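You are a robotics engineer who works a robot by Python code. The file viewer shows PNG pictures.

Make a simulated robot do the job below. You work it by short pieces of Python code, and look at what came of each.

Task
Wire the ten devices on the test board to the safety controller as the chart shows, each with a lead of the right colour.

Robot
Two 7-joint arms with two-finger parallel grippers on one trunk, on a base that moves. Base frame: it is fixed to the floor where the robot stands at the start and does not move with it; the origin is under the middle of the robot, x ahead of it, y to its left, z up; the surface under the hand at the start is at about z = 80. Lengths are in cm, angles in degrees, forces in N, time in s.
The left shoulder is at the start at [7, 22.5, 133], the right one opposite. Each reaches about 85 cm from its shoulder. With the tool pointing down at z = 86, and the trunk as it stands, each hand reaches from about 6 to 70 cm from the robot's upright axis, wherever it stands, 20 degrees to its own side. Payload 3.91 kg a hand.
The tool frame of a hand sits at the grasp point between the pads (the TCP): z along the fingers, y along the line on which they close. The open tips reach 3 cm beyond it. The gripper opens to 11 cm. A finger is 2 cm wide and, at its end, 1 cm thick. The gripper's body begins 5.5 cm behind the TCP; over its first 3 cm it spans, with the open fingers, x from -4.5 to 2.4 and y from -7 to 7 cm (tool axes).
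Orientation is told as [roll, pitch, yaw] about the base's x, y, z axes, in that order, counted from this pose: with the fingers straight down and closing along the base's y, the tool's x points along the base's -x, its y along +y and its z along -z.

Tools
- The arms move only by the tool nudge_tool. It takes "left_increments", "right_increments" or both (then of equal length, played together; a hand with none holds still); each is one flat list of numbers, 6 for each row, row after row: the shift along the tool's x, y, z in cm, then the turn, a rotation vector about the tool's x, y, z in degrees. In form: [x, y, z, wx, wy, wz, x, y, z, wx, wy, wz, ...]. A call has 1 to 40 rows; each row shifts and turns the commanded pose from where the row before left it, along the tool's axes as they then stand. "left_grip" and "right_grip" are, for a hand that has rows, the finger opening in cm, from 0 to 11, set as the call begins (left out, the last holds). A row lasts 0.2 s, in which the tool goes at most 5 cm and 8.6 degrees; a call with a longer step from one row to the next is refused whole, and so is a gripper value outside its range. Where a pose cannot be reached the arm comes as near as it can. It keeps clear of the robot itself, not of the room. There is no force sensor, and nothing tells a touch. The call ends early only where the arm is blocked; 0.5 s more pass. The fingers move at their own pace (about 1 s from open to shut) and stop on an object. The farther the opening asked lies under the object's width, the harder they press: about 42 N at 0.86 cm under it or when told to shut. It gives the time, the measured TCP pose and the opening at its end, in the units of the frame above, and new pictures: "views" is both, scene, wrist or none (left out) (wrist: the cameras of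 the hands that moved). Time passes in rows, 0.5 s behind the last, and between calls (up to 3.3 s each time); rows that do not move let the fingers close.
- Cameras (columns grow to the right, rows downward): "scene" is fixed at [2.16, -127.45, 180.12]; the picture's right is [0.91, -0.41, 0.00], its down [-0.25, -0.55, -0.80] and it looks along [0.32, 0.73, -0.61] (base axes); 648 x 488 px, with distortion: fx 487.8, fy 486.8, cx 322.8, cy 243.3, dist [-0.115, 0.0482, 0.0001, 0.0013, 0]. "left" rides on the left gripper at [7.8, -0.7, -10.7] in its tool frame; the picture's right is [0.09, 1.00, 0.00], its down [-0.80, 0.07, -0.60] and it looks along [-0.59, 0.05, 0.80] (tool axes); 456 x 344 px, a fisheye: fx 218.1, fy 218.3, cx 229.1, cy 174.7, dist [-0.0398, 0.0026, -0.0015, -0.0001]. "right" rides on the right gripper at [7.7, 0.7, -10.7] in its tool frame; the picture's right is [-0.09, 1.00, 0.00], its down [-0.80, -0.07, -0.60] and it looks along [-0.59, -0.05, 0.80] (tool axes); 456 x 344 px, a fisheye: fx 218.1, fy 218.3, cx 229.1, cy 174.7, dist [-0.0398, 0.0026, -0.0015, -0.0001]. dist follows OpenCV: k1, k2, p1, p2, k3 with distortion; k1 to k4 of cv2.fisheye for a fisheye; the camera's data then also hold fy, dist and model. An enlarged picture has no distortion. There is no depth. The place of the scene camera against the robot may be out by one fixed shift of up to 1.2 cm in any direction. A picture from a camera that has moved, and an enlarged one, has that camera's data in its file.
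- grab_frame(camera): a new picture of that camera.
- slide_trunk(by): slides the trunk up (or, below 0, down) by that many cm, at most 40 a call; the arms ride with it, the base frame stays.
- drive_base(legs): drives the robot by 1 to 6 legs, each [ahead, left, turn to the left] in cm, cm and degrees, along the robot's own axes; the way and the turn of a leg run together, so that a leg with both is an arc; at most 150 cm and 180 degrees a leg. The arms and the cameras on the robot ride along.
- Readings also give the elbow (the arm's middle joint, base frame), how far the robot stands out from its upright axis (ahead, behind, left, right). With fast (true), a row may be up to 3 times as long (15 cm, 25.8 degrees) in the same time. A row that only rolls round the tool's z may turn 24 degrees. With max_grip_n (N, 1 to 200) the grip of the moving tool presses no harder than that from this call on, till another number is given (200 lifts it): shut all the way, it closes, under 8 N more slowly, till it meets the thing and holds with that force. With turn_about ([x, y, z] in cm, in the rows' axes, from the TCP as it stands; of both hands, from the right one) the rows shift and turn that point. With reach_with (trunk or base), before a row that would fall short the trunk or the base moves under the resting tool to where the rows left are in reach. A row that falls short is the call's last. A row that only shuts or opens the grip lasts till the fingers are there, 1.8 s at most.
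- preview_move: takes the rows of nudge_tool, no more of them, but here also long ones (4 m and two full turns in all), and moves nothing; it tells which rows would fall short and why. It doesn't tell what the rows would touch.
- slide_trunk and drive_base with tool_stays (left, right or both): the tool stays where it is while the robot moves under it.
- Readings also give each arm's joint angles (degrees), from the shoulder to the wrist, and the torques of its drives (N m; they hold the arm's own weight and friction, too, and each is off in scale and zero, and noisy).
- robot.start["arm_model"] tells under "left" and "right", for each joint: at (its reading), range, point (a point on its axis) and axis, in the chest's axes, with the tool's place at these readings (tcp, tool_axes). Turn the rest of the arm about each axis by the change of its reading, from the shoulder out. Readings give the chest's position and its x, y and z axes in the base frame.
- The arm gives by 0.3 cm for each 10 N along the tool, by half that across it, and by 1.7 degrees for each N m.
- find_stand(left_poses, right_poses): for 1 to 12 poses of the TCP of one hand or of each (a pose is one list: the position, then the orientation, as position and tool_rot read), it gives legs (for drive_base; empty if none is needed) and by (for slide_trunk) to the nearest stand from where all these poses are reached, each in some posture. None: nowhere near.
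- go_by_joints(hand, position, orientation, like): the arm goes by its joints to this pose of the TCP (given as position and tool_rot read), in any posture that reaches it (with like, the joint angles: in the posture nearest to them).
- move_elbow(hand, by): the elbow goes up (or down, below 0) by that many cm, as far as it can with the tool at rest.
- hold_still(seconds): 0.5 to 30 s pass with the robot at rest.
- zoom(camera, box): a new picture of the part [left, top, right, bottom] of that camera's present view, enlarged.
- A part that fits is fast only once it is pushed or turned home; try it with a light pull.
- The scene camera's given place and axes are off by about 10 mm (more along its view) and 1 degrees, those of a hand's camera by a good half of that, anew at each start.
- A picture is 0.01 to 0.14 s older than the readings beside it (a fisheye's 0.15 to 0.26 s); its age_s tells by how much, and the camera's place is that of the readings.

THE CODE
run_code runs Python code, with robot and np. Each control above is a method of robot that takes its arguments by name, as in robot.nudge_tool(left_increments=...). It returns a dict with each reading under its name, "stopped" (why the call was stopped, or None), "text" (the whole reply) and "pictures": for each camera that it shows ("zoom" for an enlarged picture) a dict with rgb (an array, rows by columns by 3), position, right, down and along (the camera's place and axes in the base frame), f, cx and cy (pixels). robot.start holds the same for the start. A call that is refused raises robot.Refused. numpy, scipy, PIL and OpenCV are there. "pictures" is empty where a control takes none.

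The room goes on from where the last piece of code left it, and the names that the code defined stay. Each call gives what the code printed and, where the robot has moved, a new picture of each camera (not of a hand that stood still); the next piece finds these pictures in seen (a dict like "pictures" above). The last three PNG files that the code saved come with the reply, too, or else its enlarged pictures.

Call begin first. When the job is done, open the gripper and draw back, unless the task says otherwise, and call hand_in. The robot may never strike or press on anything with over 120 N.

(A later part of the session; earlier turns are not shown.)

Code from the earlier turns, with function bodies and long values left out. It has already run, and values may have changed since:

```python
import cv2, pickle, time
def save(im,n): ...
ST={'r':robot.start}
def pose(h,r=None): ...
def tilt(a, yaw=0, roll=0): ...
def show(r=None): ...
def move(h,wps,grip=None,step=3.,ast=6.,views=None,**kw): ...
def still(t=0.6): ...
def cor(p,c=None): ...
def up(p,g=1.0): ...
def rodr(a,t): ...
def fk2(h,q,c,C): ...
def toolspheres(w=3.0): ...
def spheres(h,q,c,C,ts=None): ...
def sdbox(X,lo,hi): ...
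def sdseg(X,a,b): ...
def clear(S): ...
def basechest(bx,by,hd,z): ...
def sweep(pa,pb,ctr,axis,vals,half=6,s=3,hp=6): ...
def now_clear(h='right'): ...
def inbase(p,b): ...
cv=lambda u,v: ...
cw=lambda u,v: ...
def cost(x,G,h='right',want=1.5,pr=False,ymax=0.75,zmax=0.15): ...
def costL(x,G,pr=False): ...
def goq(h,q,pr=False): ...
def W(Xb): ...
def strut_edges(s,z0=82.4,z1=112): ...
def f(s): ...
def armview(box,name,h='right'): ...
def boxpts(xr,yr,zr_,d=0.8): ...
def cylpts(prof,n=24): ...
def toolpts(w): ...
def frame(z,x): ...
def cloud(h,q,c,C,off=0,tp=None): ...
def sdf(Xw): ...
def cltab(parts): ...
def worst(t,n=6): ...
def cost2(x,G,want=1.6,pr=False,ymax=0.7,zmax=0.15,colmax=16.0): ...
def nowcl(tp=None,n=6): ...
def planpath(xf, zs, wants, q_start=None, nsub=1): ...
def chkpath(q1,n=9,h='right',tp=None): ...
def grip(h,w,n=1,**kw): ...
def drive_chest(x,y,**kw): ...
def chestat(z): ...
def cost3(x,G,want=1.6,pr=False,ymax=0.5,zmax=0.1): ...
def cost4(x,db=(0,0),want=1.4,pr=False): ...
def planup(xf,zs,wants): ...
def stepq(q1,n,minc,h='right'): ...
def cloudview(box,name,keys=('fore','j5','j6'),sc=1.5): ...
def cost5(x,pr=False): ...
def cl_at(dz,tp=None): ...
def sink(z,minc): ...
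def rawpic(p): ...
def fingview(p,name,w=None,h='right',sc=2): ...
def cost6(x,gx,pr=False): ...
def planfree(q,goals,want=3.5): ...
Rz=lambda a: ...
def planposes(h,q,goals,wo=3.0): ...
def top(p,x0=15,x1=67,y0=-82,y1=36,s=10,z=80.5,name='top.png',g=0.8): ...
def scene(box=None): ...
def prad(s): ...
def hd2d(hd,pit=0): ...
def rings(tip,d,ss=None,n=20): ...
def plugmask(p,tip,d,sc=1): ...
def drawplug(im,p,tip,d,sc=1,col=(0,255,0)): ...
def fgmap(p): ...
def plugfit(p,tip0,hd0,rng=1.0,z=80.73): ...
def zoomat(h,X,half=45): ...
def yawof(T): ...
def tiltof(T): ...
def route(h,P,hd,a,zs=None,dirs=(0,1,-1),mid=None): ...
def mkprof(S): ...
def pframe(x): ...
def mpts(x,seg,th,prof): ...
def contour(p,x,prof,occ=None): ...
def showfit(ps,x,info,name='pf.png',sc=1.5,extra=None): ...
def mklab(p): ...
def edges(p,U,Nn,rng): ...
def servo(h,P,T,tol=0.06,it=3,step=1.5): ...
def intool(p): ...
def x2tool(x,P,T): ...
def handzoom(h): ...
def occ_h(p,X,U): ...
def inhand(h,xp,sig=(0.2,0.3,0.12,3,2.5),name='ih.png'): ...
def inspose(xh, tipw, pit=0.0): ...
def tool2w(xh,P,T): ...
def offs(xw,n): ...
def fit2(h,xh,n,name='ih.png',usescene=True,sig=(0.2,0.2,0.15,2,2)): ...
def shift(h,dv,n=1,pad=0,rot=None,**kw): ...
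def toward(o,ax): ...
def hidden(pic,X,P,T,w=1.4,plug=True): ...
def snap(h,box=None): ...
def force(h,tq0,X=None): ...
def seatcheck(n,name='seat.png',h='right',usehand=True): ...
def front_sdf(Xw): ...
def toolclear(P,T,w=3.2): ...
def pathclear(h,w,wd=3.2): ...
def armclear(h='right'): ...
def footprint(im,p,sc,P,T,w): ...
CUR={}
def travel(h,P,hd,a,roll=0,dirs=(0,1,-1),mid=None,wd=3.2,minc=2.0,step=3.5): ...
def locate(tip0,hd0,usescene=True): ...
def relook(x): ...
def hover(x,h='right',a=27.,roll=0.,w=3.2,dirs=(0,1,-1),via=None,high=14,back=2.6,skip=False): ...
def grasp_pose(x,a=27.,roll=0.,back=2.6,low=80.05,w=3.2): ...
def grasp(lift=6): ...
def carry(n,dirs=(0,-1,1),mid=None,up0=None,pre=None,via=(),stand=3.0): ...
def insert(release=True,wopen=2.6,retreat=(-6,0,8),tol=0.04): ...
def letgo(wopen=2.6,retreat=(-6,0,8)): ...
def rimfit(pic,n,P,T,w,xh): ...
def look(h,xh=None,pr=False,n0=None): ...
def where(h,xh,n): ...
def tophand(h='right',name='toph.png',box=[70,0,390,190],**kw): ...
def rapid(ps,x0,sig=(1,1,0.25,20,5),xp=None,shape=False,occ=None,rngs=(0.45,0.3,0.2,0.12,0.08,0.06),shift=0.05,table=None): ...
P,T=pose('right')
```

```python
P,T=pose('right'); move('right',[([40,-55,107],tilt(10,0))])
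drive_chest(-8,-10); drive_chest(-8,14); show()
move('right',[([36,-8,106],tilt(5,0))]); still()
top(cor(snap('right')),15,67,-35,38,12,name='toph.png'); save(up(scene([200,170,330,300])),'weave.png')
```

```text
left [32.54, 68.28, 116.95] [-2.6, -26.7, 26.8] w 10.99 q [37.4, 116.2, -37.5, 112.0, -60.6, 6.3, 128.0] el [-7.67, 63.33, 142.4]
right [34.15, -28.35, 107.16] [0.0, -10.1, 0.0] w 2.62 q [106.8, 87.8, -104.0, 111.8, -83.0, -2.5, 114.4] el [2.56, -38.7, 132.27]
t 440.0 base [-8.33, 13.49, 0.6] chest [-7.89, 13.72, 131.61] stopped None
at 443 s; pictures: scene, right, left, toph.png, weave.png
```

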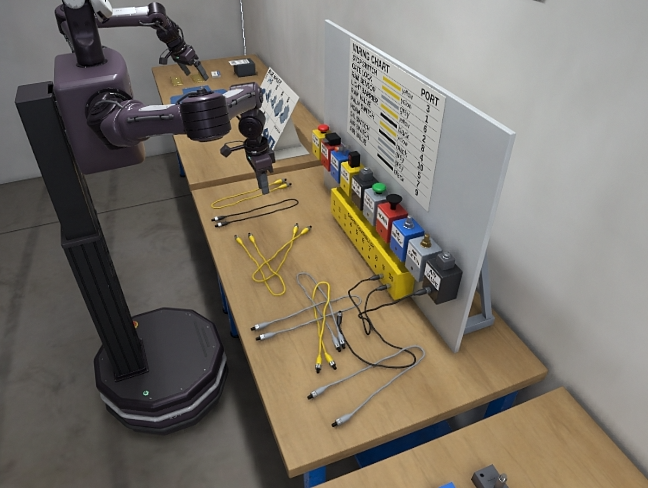

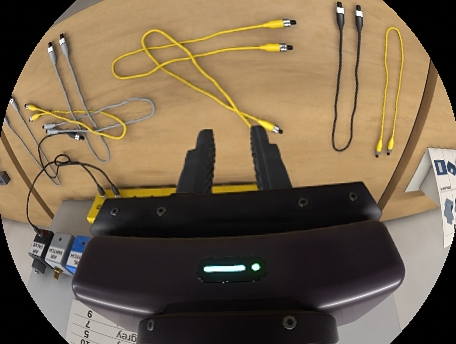

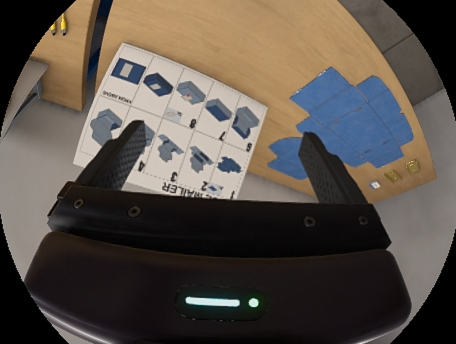

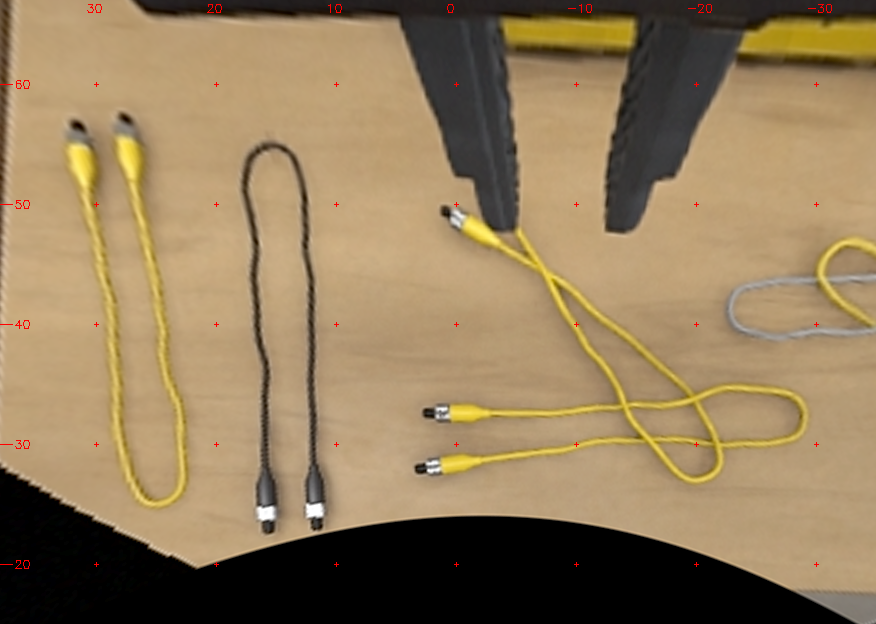

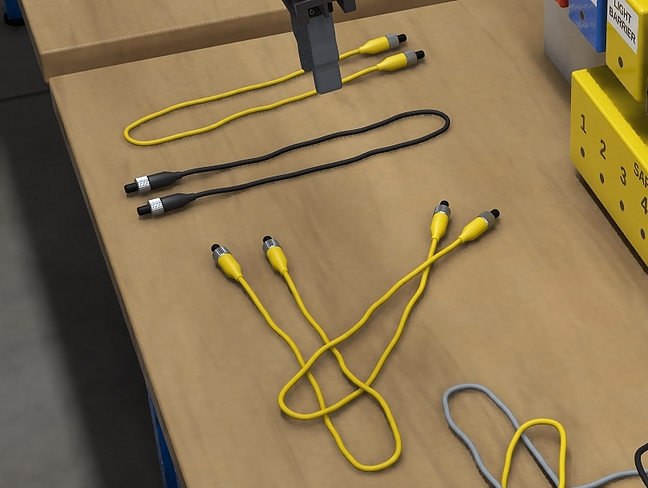

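```python
x=locate([53.3,-1.8],27)
x=hover(x,a=28,via=[42,-7,97])
```

```text
scene fit [53.56 -1.82 80.71 29.29  0.76] 0.69 0.78
grasp clearance {'body/table': 7.03, 'fing/ctrl': 9.09, 'body/ctrl': 10.19}
arm {'j6/dev': 16.0, 'j5/dev': 17.57} [85.2, 41.1, -121.9, 87.3, -27.5, -10.1, 104.6]
hover fit [53.41 -1.74 80.71 29.61  0.82] 0.75
at 446 s; pictures: scene, right, hover.png
```

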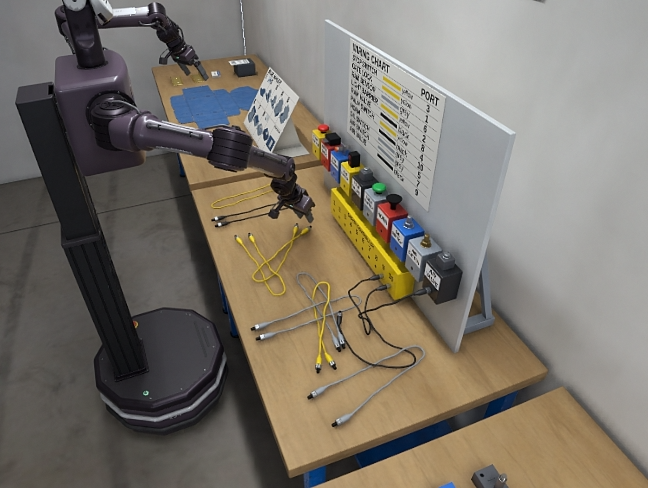

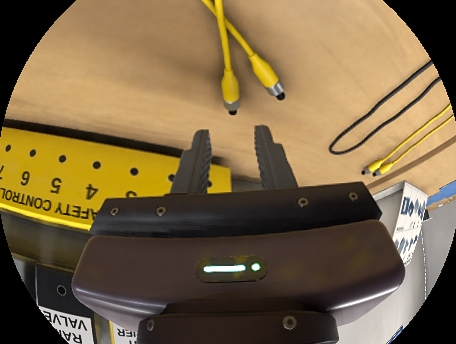

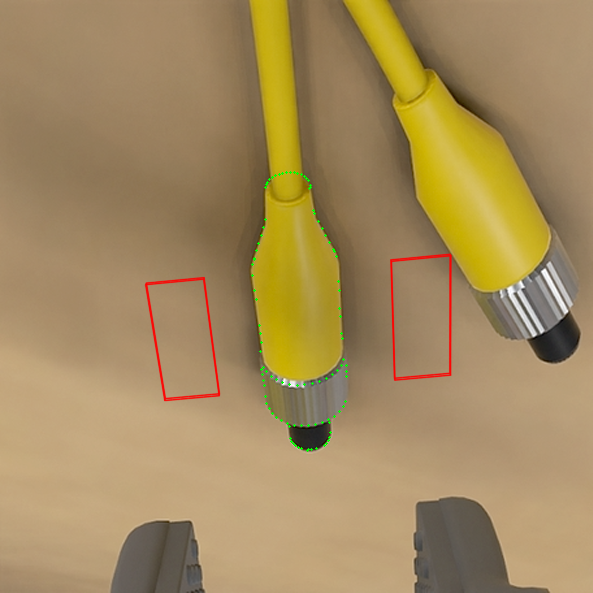

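```python
CUR['w']=2.4
if grasp(5): carry('p1',up0=[50,-4,89.5],pre=[51,-2,89]); print(CUR['seen'],CUR.get('rim'))
```

```text
h0 0.16 F down [-0.1 -0.2 -0.2] width 1.34 1.34 prior [ 4.09  0.03 -2.31  0.3   2.95] inhand [ 4.07 -0.03 -2.41 -0.6   2.76] 0.7
arm {'j6/dev': 11.51, 'j5/dev': 12.61} [79.4, 24.6, -112.9, 69.7, -42.1, -20.0, 135.5] w 1.34
holes 4 e [-0.03  0.05 -0.1  -0.03 -0.04  0.03] inl 0.83 inhand [ 4.01 -0.01 -2.39 -0.27  2.15] off [-2.99  0.13  0.06  0.56 -0.69]
['p3', 'p4', 'p5', 'p1'] (59, 60, np.float64(0.46033465607560137))
at 457 s; pictures: scene, right, ih.png, pre.png
```

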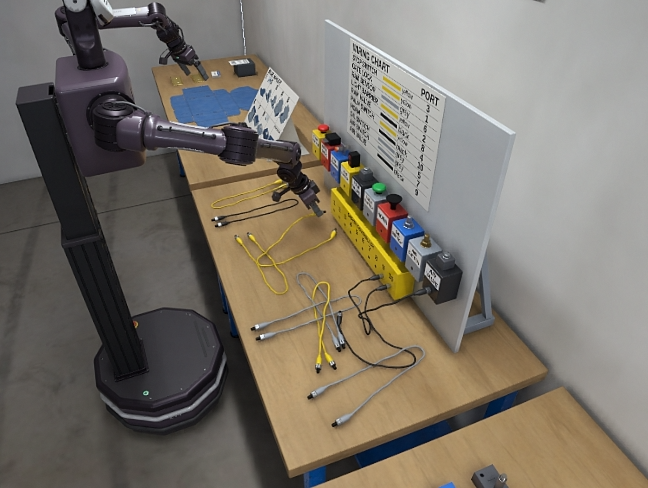

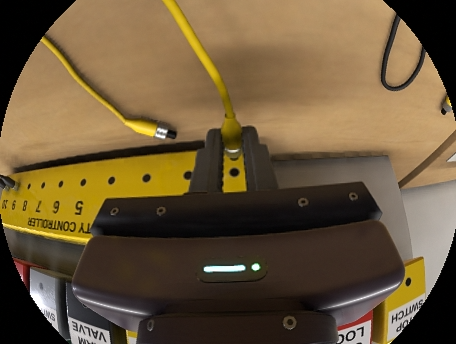

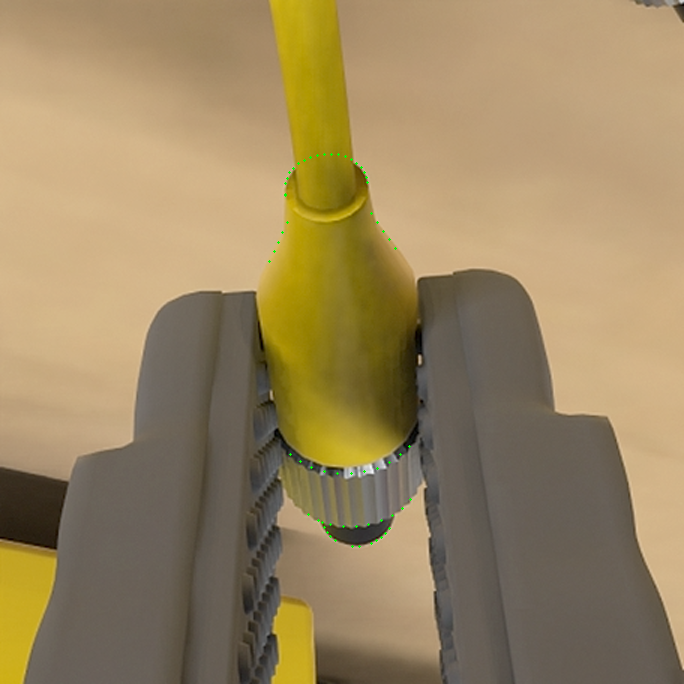

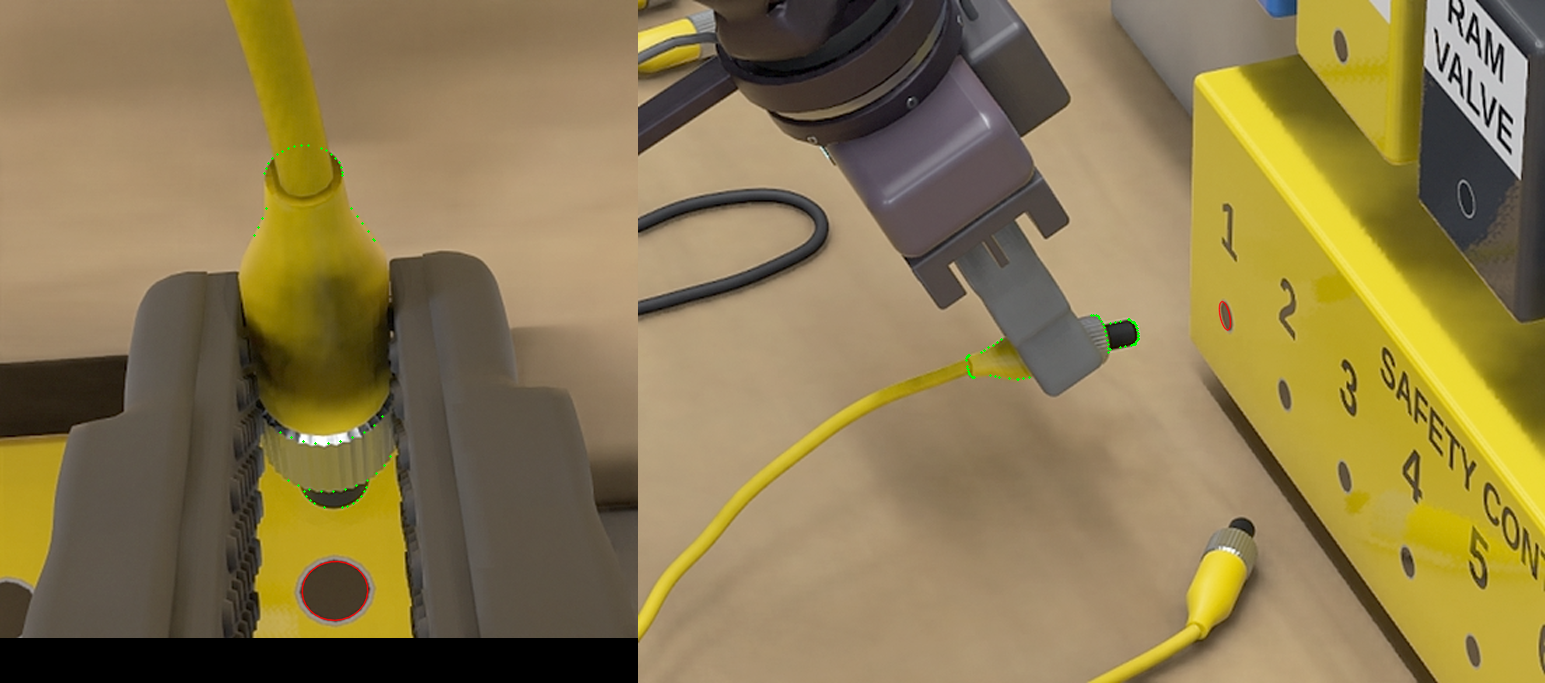

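```python
insert(retreat=(-7,0,9)); save(up(scene([230,180,380,310])),'weave.png'); top(cor(snap('right')),35,67,-30,25,16,name='toph.png')
```

```text
align [-0.65 -0.02  0.05  0.1   0.29] 4R [-0.03 -0.01 -0.07]
align [-0.73  0.02 -0.05  0.23  0.18] 4R [-0.05 -0.06 -0.02]
align [-0.65 -0.08 -0.06  0.12  0.23] 4R [-0.13 -0.05 -0.05]
align [-0.7   0.02 -0.01  0.14  0.22] 4R [-0.04 -0.1  -0.01]
enter [ 0.3  -0.   -0.05  0.17  0.11] 4R [ 2.9 -1.   0.2]
push [ 0.66 -0.   -0.04  0.23 -0.01] 4 [10.2  0.4 -3.3]
push [ 1.18 -0.   -0.05 -0.15 -0.25] 3 [11.2 -0.5 -3.9]
push [ 1.21 -0.02 -0.07 -0.19 -0.58] 3 [21.3  2.5 -8.1]
relax [ 1.15  0.02 -0.01 -0.23  0.01] 3 [ 6.   0.5 -1.8]
p1 seat [ 1.12  0.01 -0.09  0.16 -0.86] 0.6
at 474 s; pictures: scene, right, seat.png, weave.png, toph.png
```

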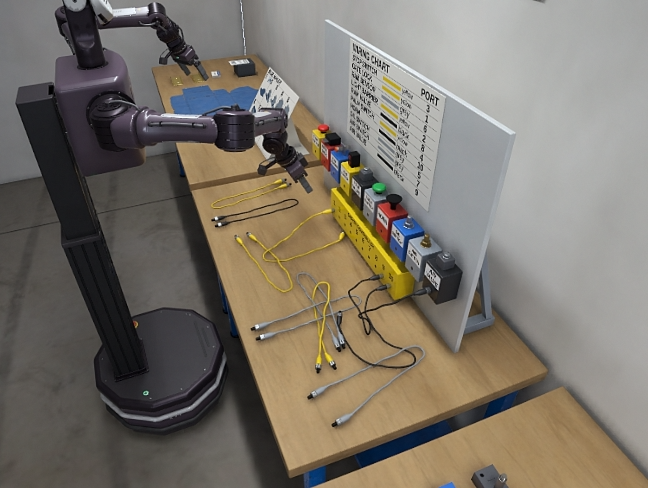

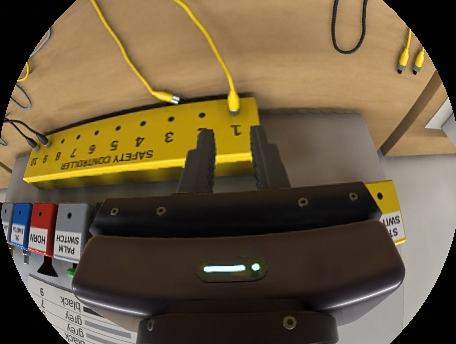

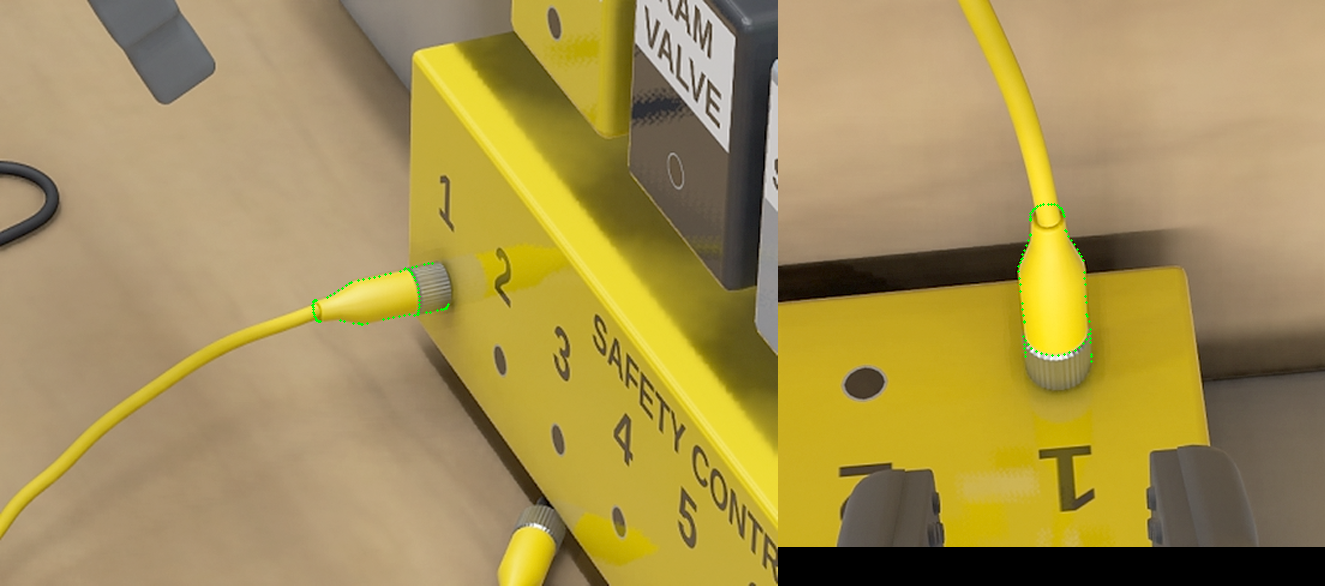

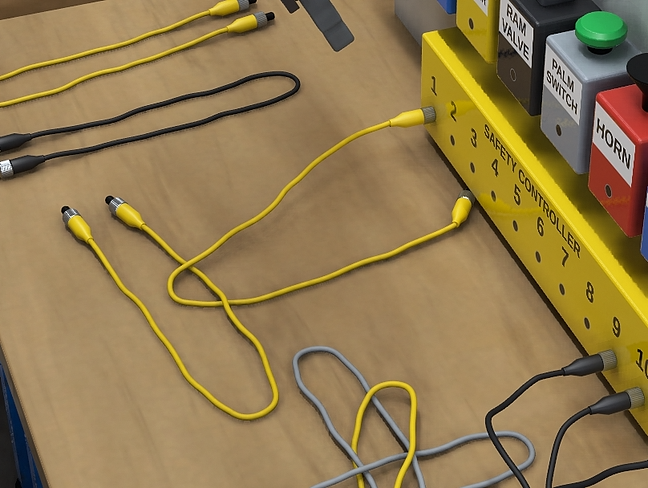

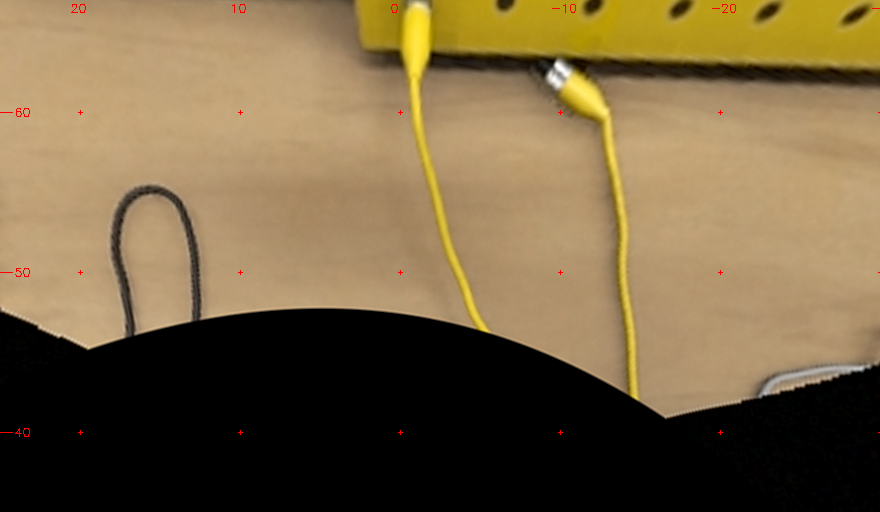

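```python
def cablepose(X,hd,a=8):
    T=tilt(a,hd); Q=np.array([X[0],X[1],80.02+abs(T[2,0])]); return Q-3*T[:,2],T
Pc,Tc=cablepose([54,-13.8],2); print(worst(toolclear(Pc,Tc,2.6),3))
move('right',[([48,-12,95],Tc),(Pc+[0,0,4],Tc)],grip=2.6,step=2.5); still()
p=zoomat('right',[54,-13.8,80.2],50); im=cv2.resize(up(p,0.8),None,fx=1.3,fy=1.3); footprint(im,p,1.3,Pc,Tc,2.6); save(im,'hover.png')
```

```text
{'body/ctrl': 4.85, 'body/dev': 5.49, 'j6/dev': 6.62}
at 477 s; pictures: scene, right, hover.png
```

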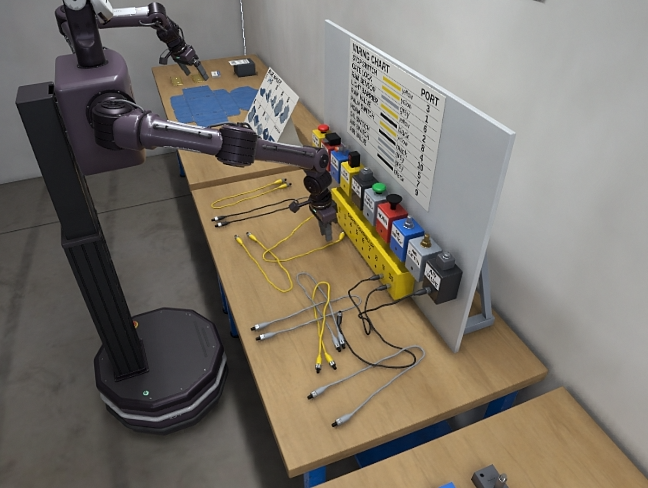

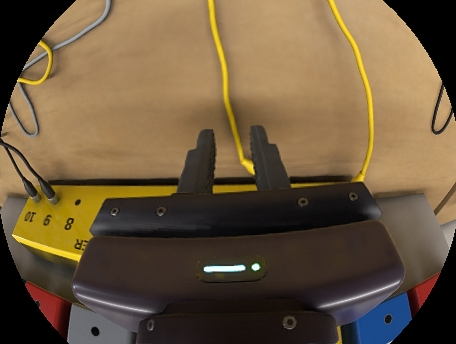

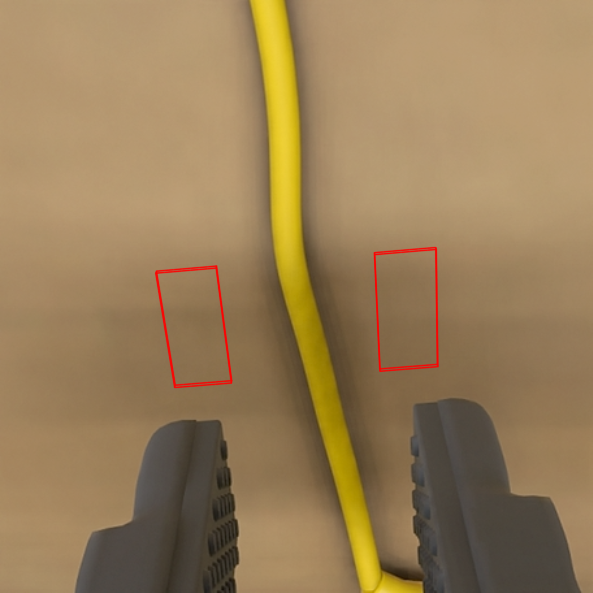

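```python
Pc,Tc=cablepose([54.3,-13.7],8); tq=np.array(ST['r']['right_joint torques'])
move('right',[(Pc+[0,0,1],Tc)],step=1.5); move('right',[(Pc,Tc)],step=0.5); print(pose('right')[0]-Pc,force('right',tq))
r=grip('right',0.0,max_grip_n=15); print(r['right_width'])
P,T=pose('right'); move('right',[(P+[-2,-0.5,0.6],T),(P+[-10,-4,0.6],T)],step=1.2); print(ST['r']['right_width'])
grip('right',2.6,max_grip_n=200); P,T=pose('right'); move('right',[(P+[0,0,4],T),(P+[-2,2,14],T)]); still()
save(up(scene([230,180,380,310])),'weave.png'); top(cor(snap('right')),30,67,-35,20,16,name='toph.png')
```

```text
[-0.12 -0.04  0.11] [ 1.2 -0.6 -2. ]
0.37
0.4
at 486 s; pictures: scene, right, weave.png, toph.png
```

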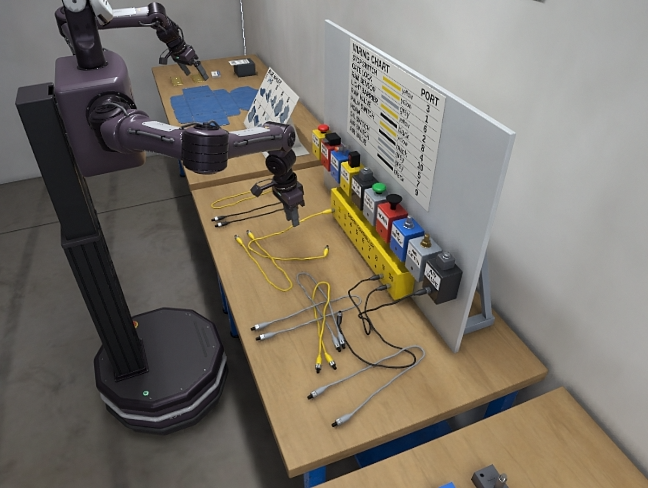

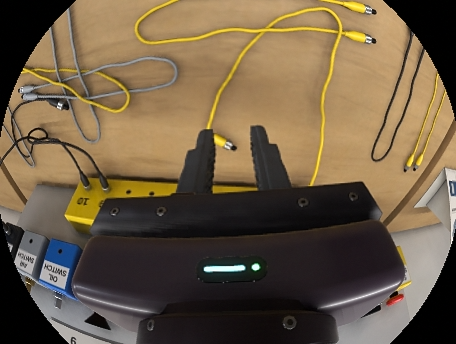

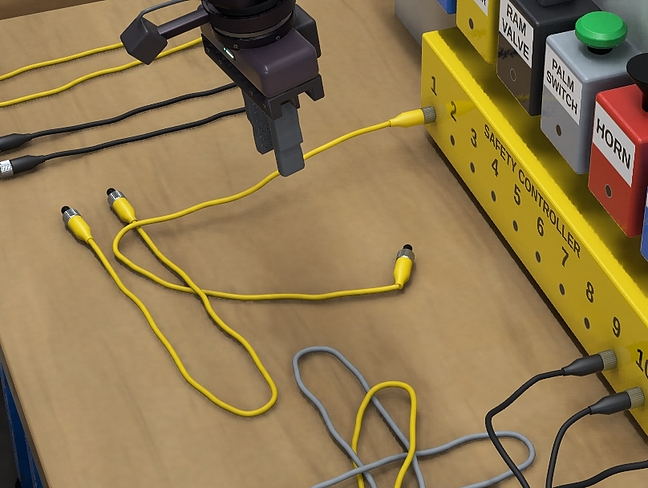

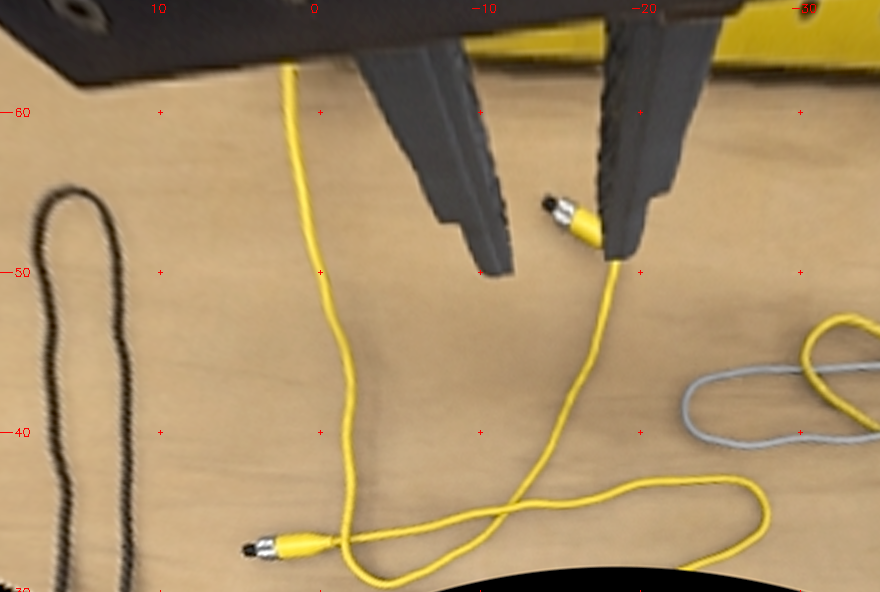

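```python
x=locate([54,-14.2],53)
x=hover(x,a=28,via=[46,-18,96],w=2.8)
```

```text
scene fit [ 54.26 -14.1   80.69  57.53   0.11] 0.78 0.71
grasp clearance {'body/ctrl': 5.35, 'fing/ctrl': 6.61, 'body/dev': 6.66}
arm {'j6/dev': 10.51, 'j5/dev': 13.85} [82.3, 48.8, -119.0, 66.6, -30.9, 23.1, 61.4]
hover fit [ 54.15 -13.98  80.75  57.48   1.77] 0.7
at 491 s; pictures: scene, right, hover.png
```

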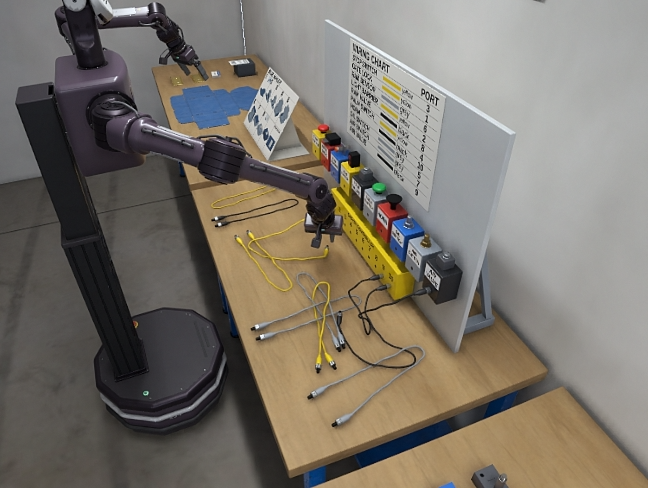

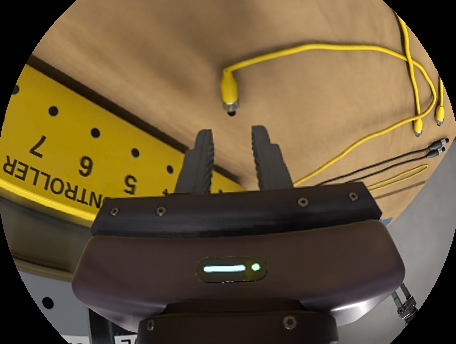

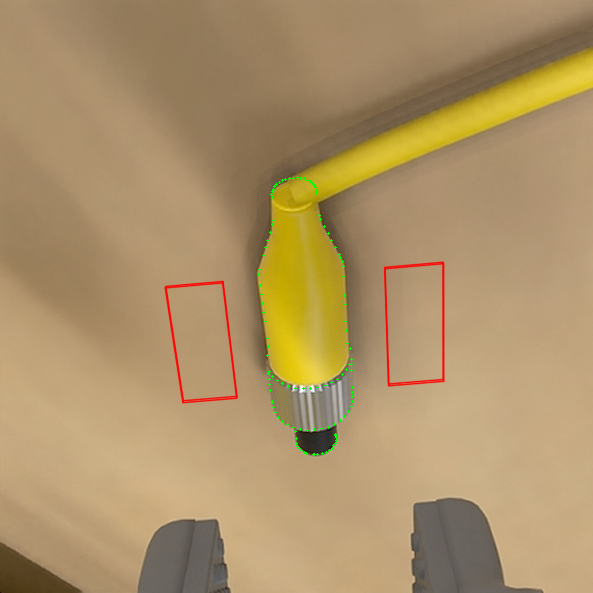

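```python
if grasp(5): carry('GATE',up0=[46,-14,97]); print(CUR['seen'],CUR.get('rim'))
```

```text
h0 0.16 F down [ 0.  -0.  -0.5] width 1.3 1.3 prior [ 4.09  0.03 -2.3   0.3   3.02] inhand [ 4.06  0.   -2.33 -0.07  3.02] 0.67
arm {'j6/dev': 13.5, 'j6/board': 17.76} [92.5, 15.0, -105.2, 73.1, -63.4, -17.2, 149.6] w 1.3
holes 4 e [ 0.01 -0.07  0.01  0.03  0.02 -0.02] inl 0.86 inhand [ 4.05  0.03 -2.35  0.43  2.99] off [-3.04  0.1  -0.06  0.65 -0.04]
['STOP', 'RAMS', 'LIGHT', 'GATE'] (59, 60, np.float64(0.46200067518177745))
at 503 s; pictures: scene, right, ih.png, pre.png
```

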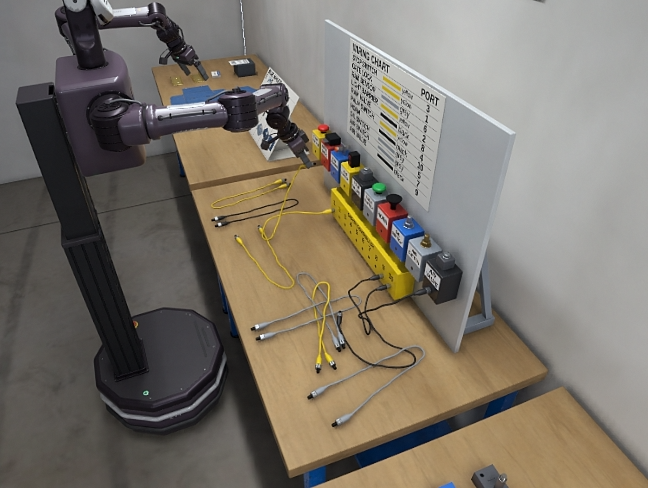

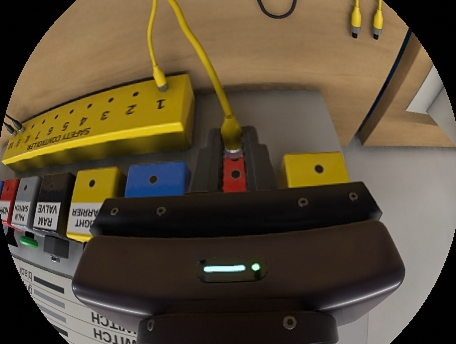

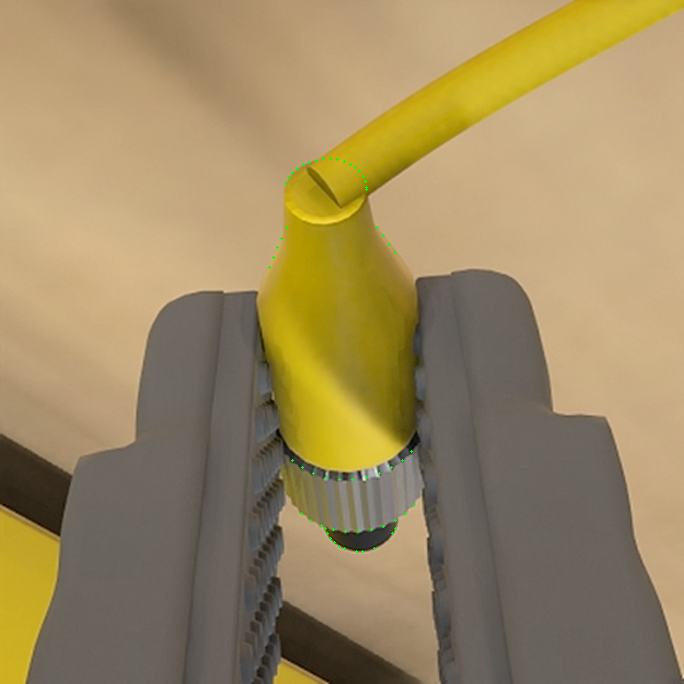

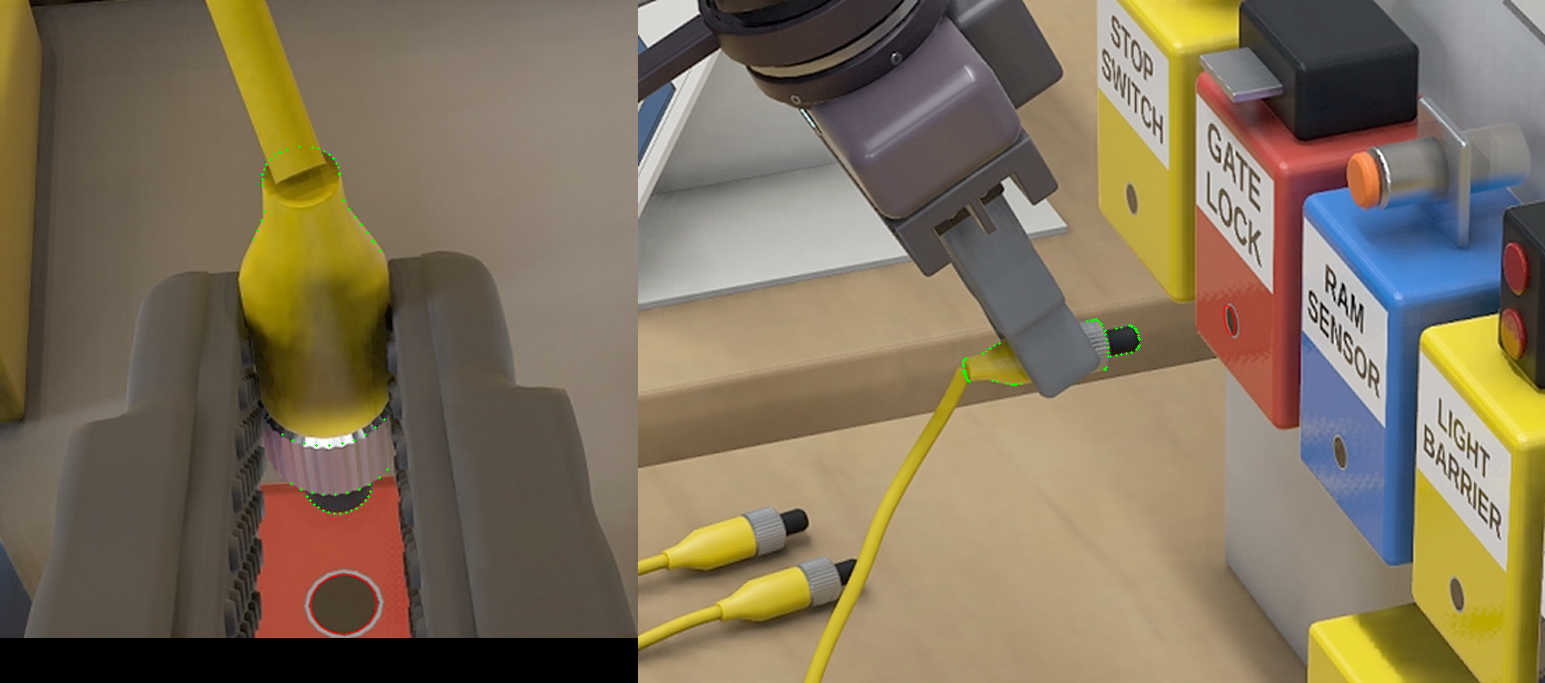

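```python
insert(retreat=(-8,0,5)); move('right',[([38,-8,108],tilt(5,0))]); still()
save(up(scene([210,140,380,310])),'weave.png'); top(cor(snap('right')),15,67,-35,38,12,name='toph.png')
```

```text
align [-0.77  0.05 -0.04  0.18 -0.19] 4R [-0.05 -0.03 -0.01]
align [-0.72 -0.03 -0.03  0.12 -0.09] 4R [-0.14 -0.    0.07]
enter [ 0.38 -0.   -0.07  0.28 -0.28] 3R [ 3.7 -0.5 -0.6]
push [ 0.78  0.02 -0.06 -0.17 -0.51] 2 [13.1  1.7 -3.3]
push [ 1.24  0.01 -0.08 -0.   -0.42] 2 [13.4  1.1 -3.3]
push [ 1.23  0.02 -0.07  0.08 -0.59] 2 [19.   1.5 -2.9]
push [ 1.21  0.02 -0.07  0.11 -0.95] 2 [28.8  3.3 -6.9]
relax [ 1.22  0.01 -0.07 -0.18 -0.25] 2 [ 6.6  0.7 -1.1]
GATE seat [ 1.14  0.02 -0.1   0.38 -1.11] 0.6
at 522 s; pictures: scene, right, seat.png, weave.png, toph.png
```

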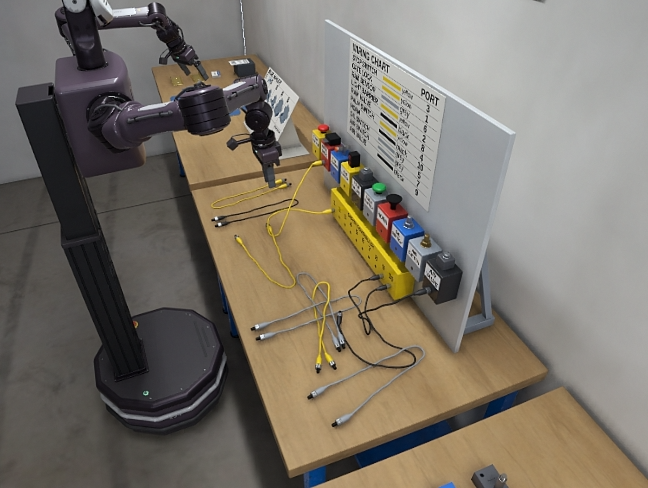

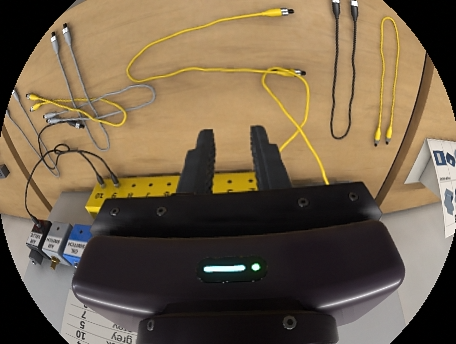

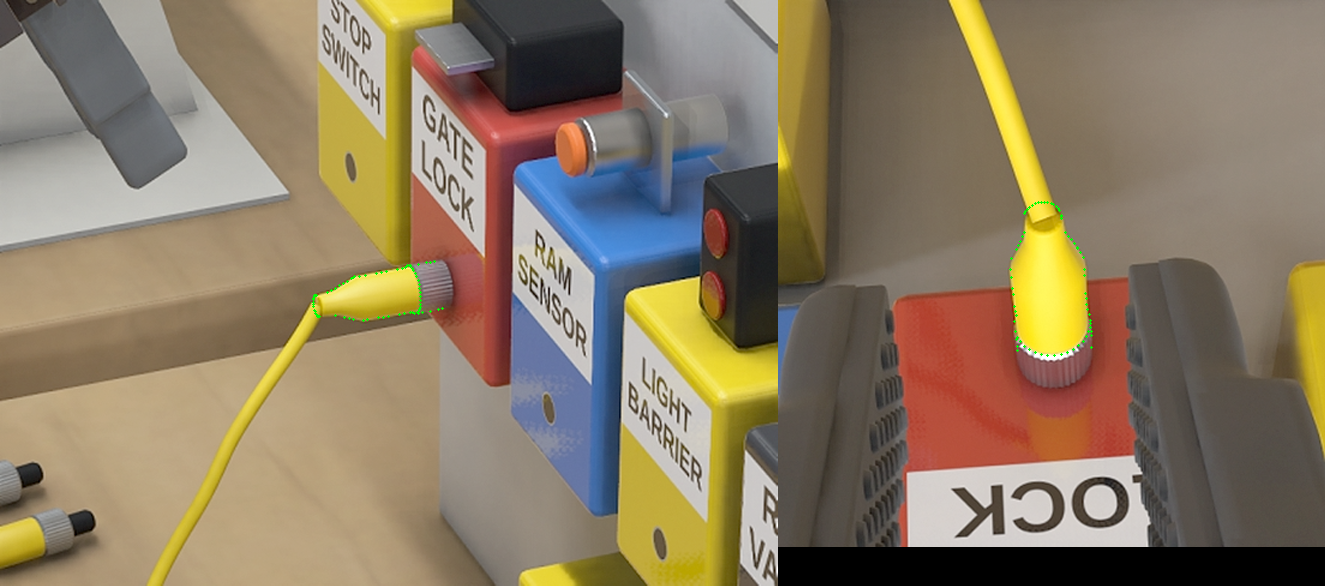

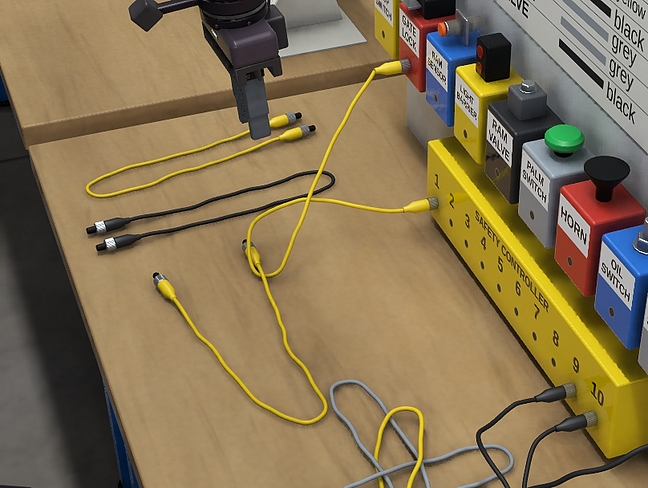

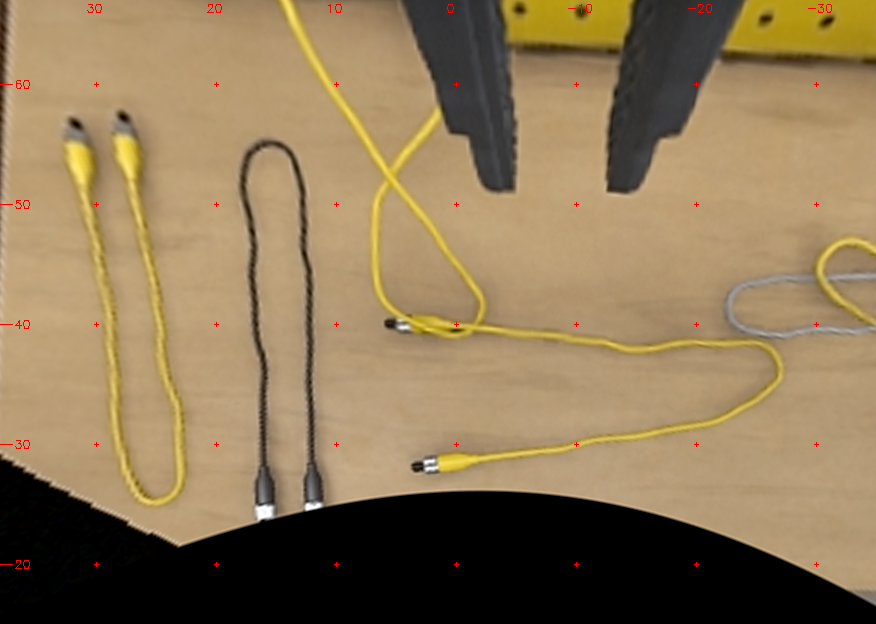

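```python
def cablehover(X,hd,w=2.6,a=8,via=None,h='right',dirs=(0,1,-1)):
    Pc,Tc=cablepose(X,hd,a); print(worst(toolclear(Pc,Tc,w),2)); travel(h,Pc+[0,0,13] if via is None else via,hd,a,dirs=dirs)
    move(h,[(Pc+[0,0,4],Tc)],grip=w,step=2.5); still(); p=zoomat(h,[X[0],X[1],80.2],55); im=cv2.resize(up(p,0.8),None,fx=1.2,fy=1.2); footprint(im,p,1.2,Pc,Tc,w); save(im,'hover.png'); CUR.update(Pc=Pc,Tc=Tc,cp=p); return p
def cabledrag(path,h='right',w=2.6,yaw=0):
    Pc,Tc=CUR['Pc'],CUR['Tc']; tq=np.array(ST['r'][h+'_joint torques'])
    move(h,[(Pc+[0,0,1],Tc)],step=1.5); move(h,[(Pc,Tc)],step=0.5); print('at',pose(h)[0]-Pc,force(h,tq))
    r=grip(h,0.0,max_grip_n=15); print('w',r[h+'_width']); P,T=pose(h); k=len(path)
    move(h,[(P+np.array(d,float),Rz(yaw*(i+1)/k)@T) for i,d in enumerate(path)],step=1.2); print('w',ST['r'][h+'_width'],'F',force(h,tq))
    grip(h,w,max_grip_n=200); P,T=pose(h); move(h,[(P+[0,0,4],T),(P+[0,0,13],T)]); still()
p=cablehover([38.8,-10],82)
```

```text
{'body/table': 8.96, 'body/plugs': 16.5}
at 527 s; pictures: scene, right, hover.png
```

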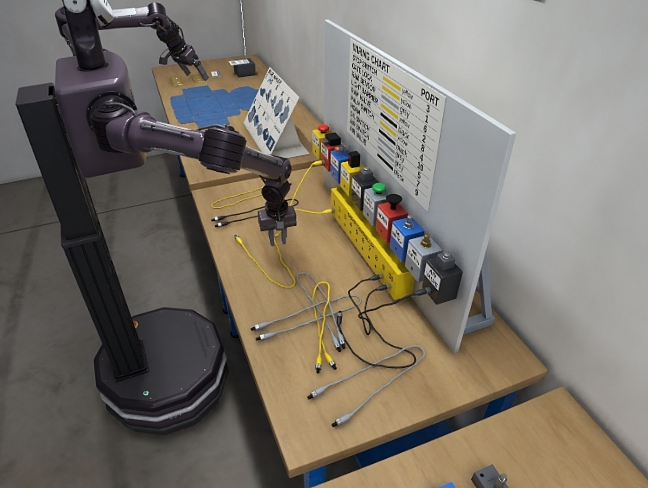

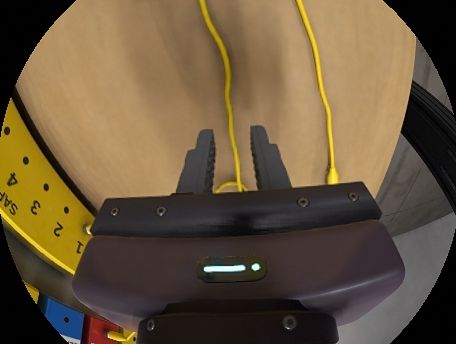

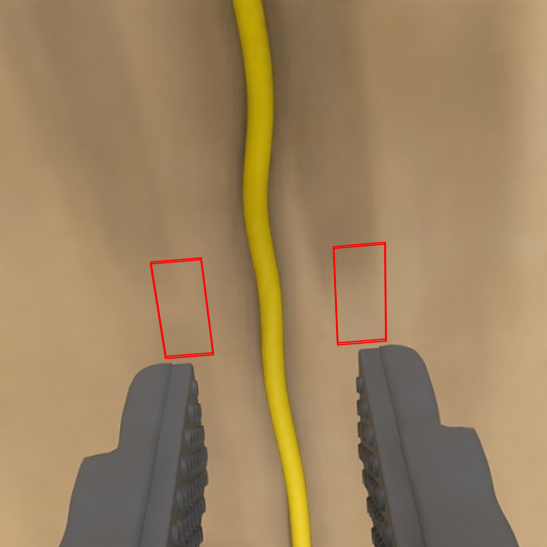

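```python
cabledrag([[0,-5,1],[1,-10,2],[4,-11.5,0.7]],yaw=-10)
save(up(scene([210,170,380,340])),'weave.png'); move('right',[([36,-12,108],tilt(5,0))]); still(); top(cor(snap('right')),15,67,-50,25,12,name='toph.png')
```

```text
at [-0.09  0.17 -0.01] [ 0.1 -0.3 -0.1]
w 0.4
w 0.4 F [ 0.8 -1.4 -0.8]
at 540 s; pictures: scene, right, weave.png, toph.png
```

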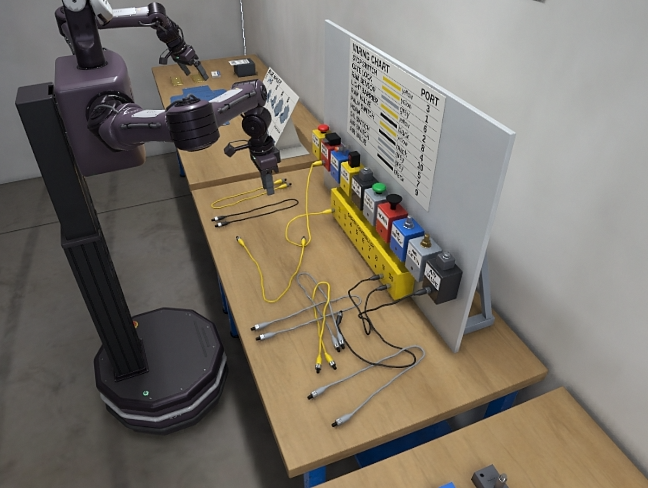

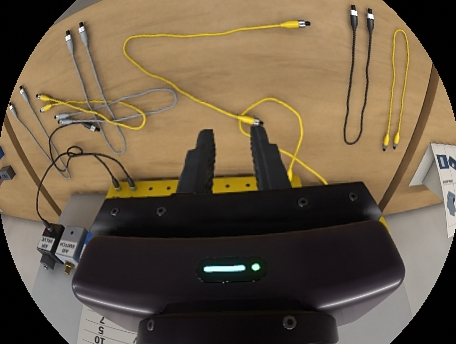

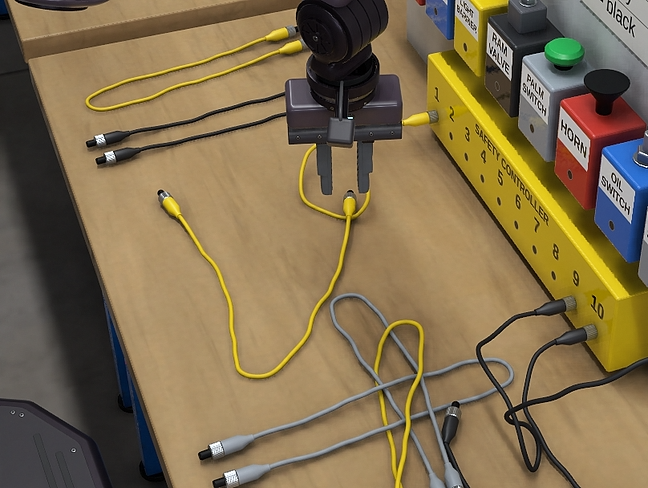

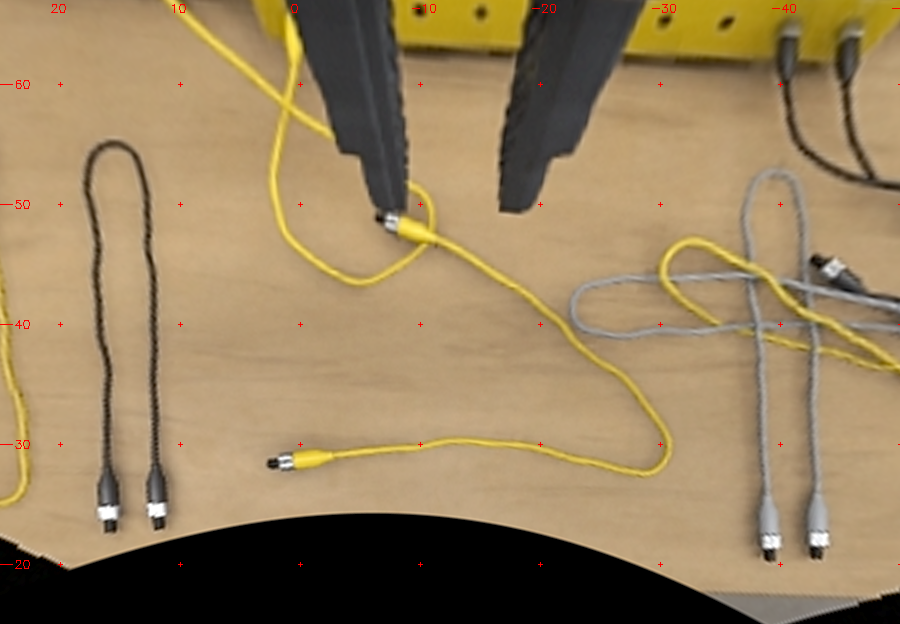

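```python
p=cablehover([44.2,-3.0],62,via=[38,-8,98])
sp=zoomat('scene',[47,-5,82],40); save(up(sp,0.8),'sp.png')
```

```text
{'body/table': 8.96, 'body/plugs': 10.1}
at 544 s; pictures: scene, right, hover.png, sp.png
```

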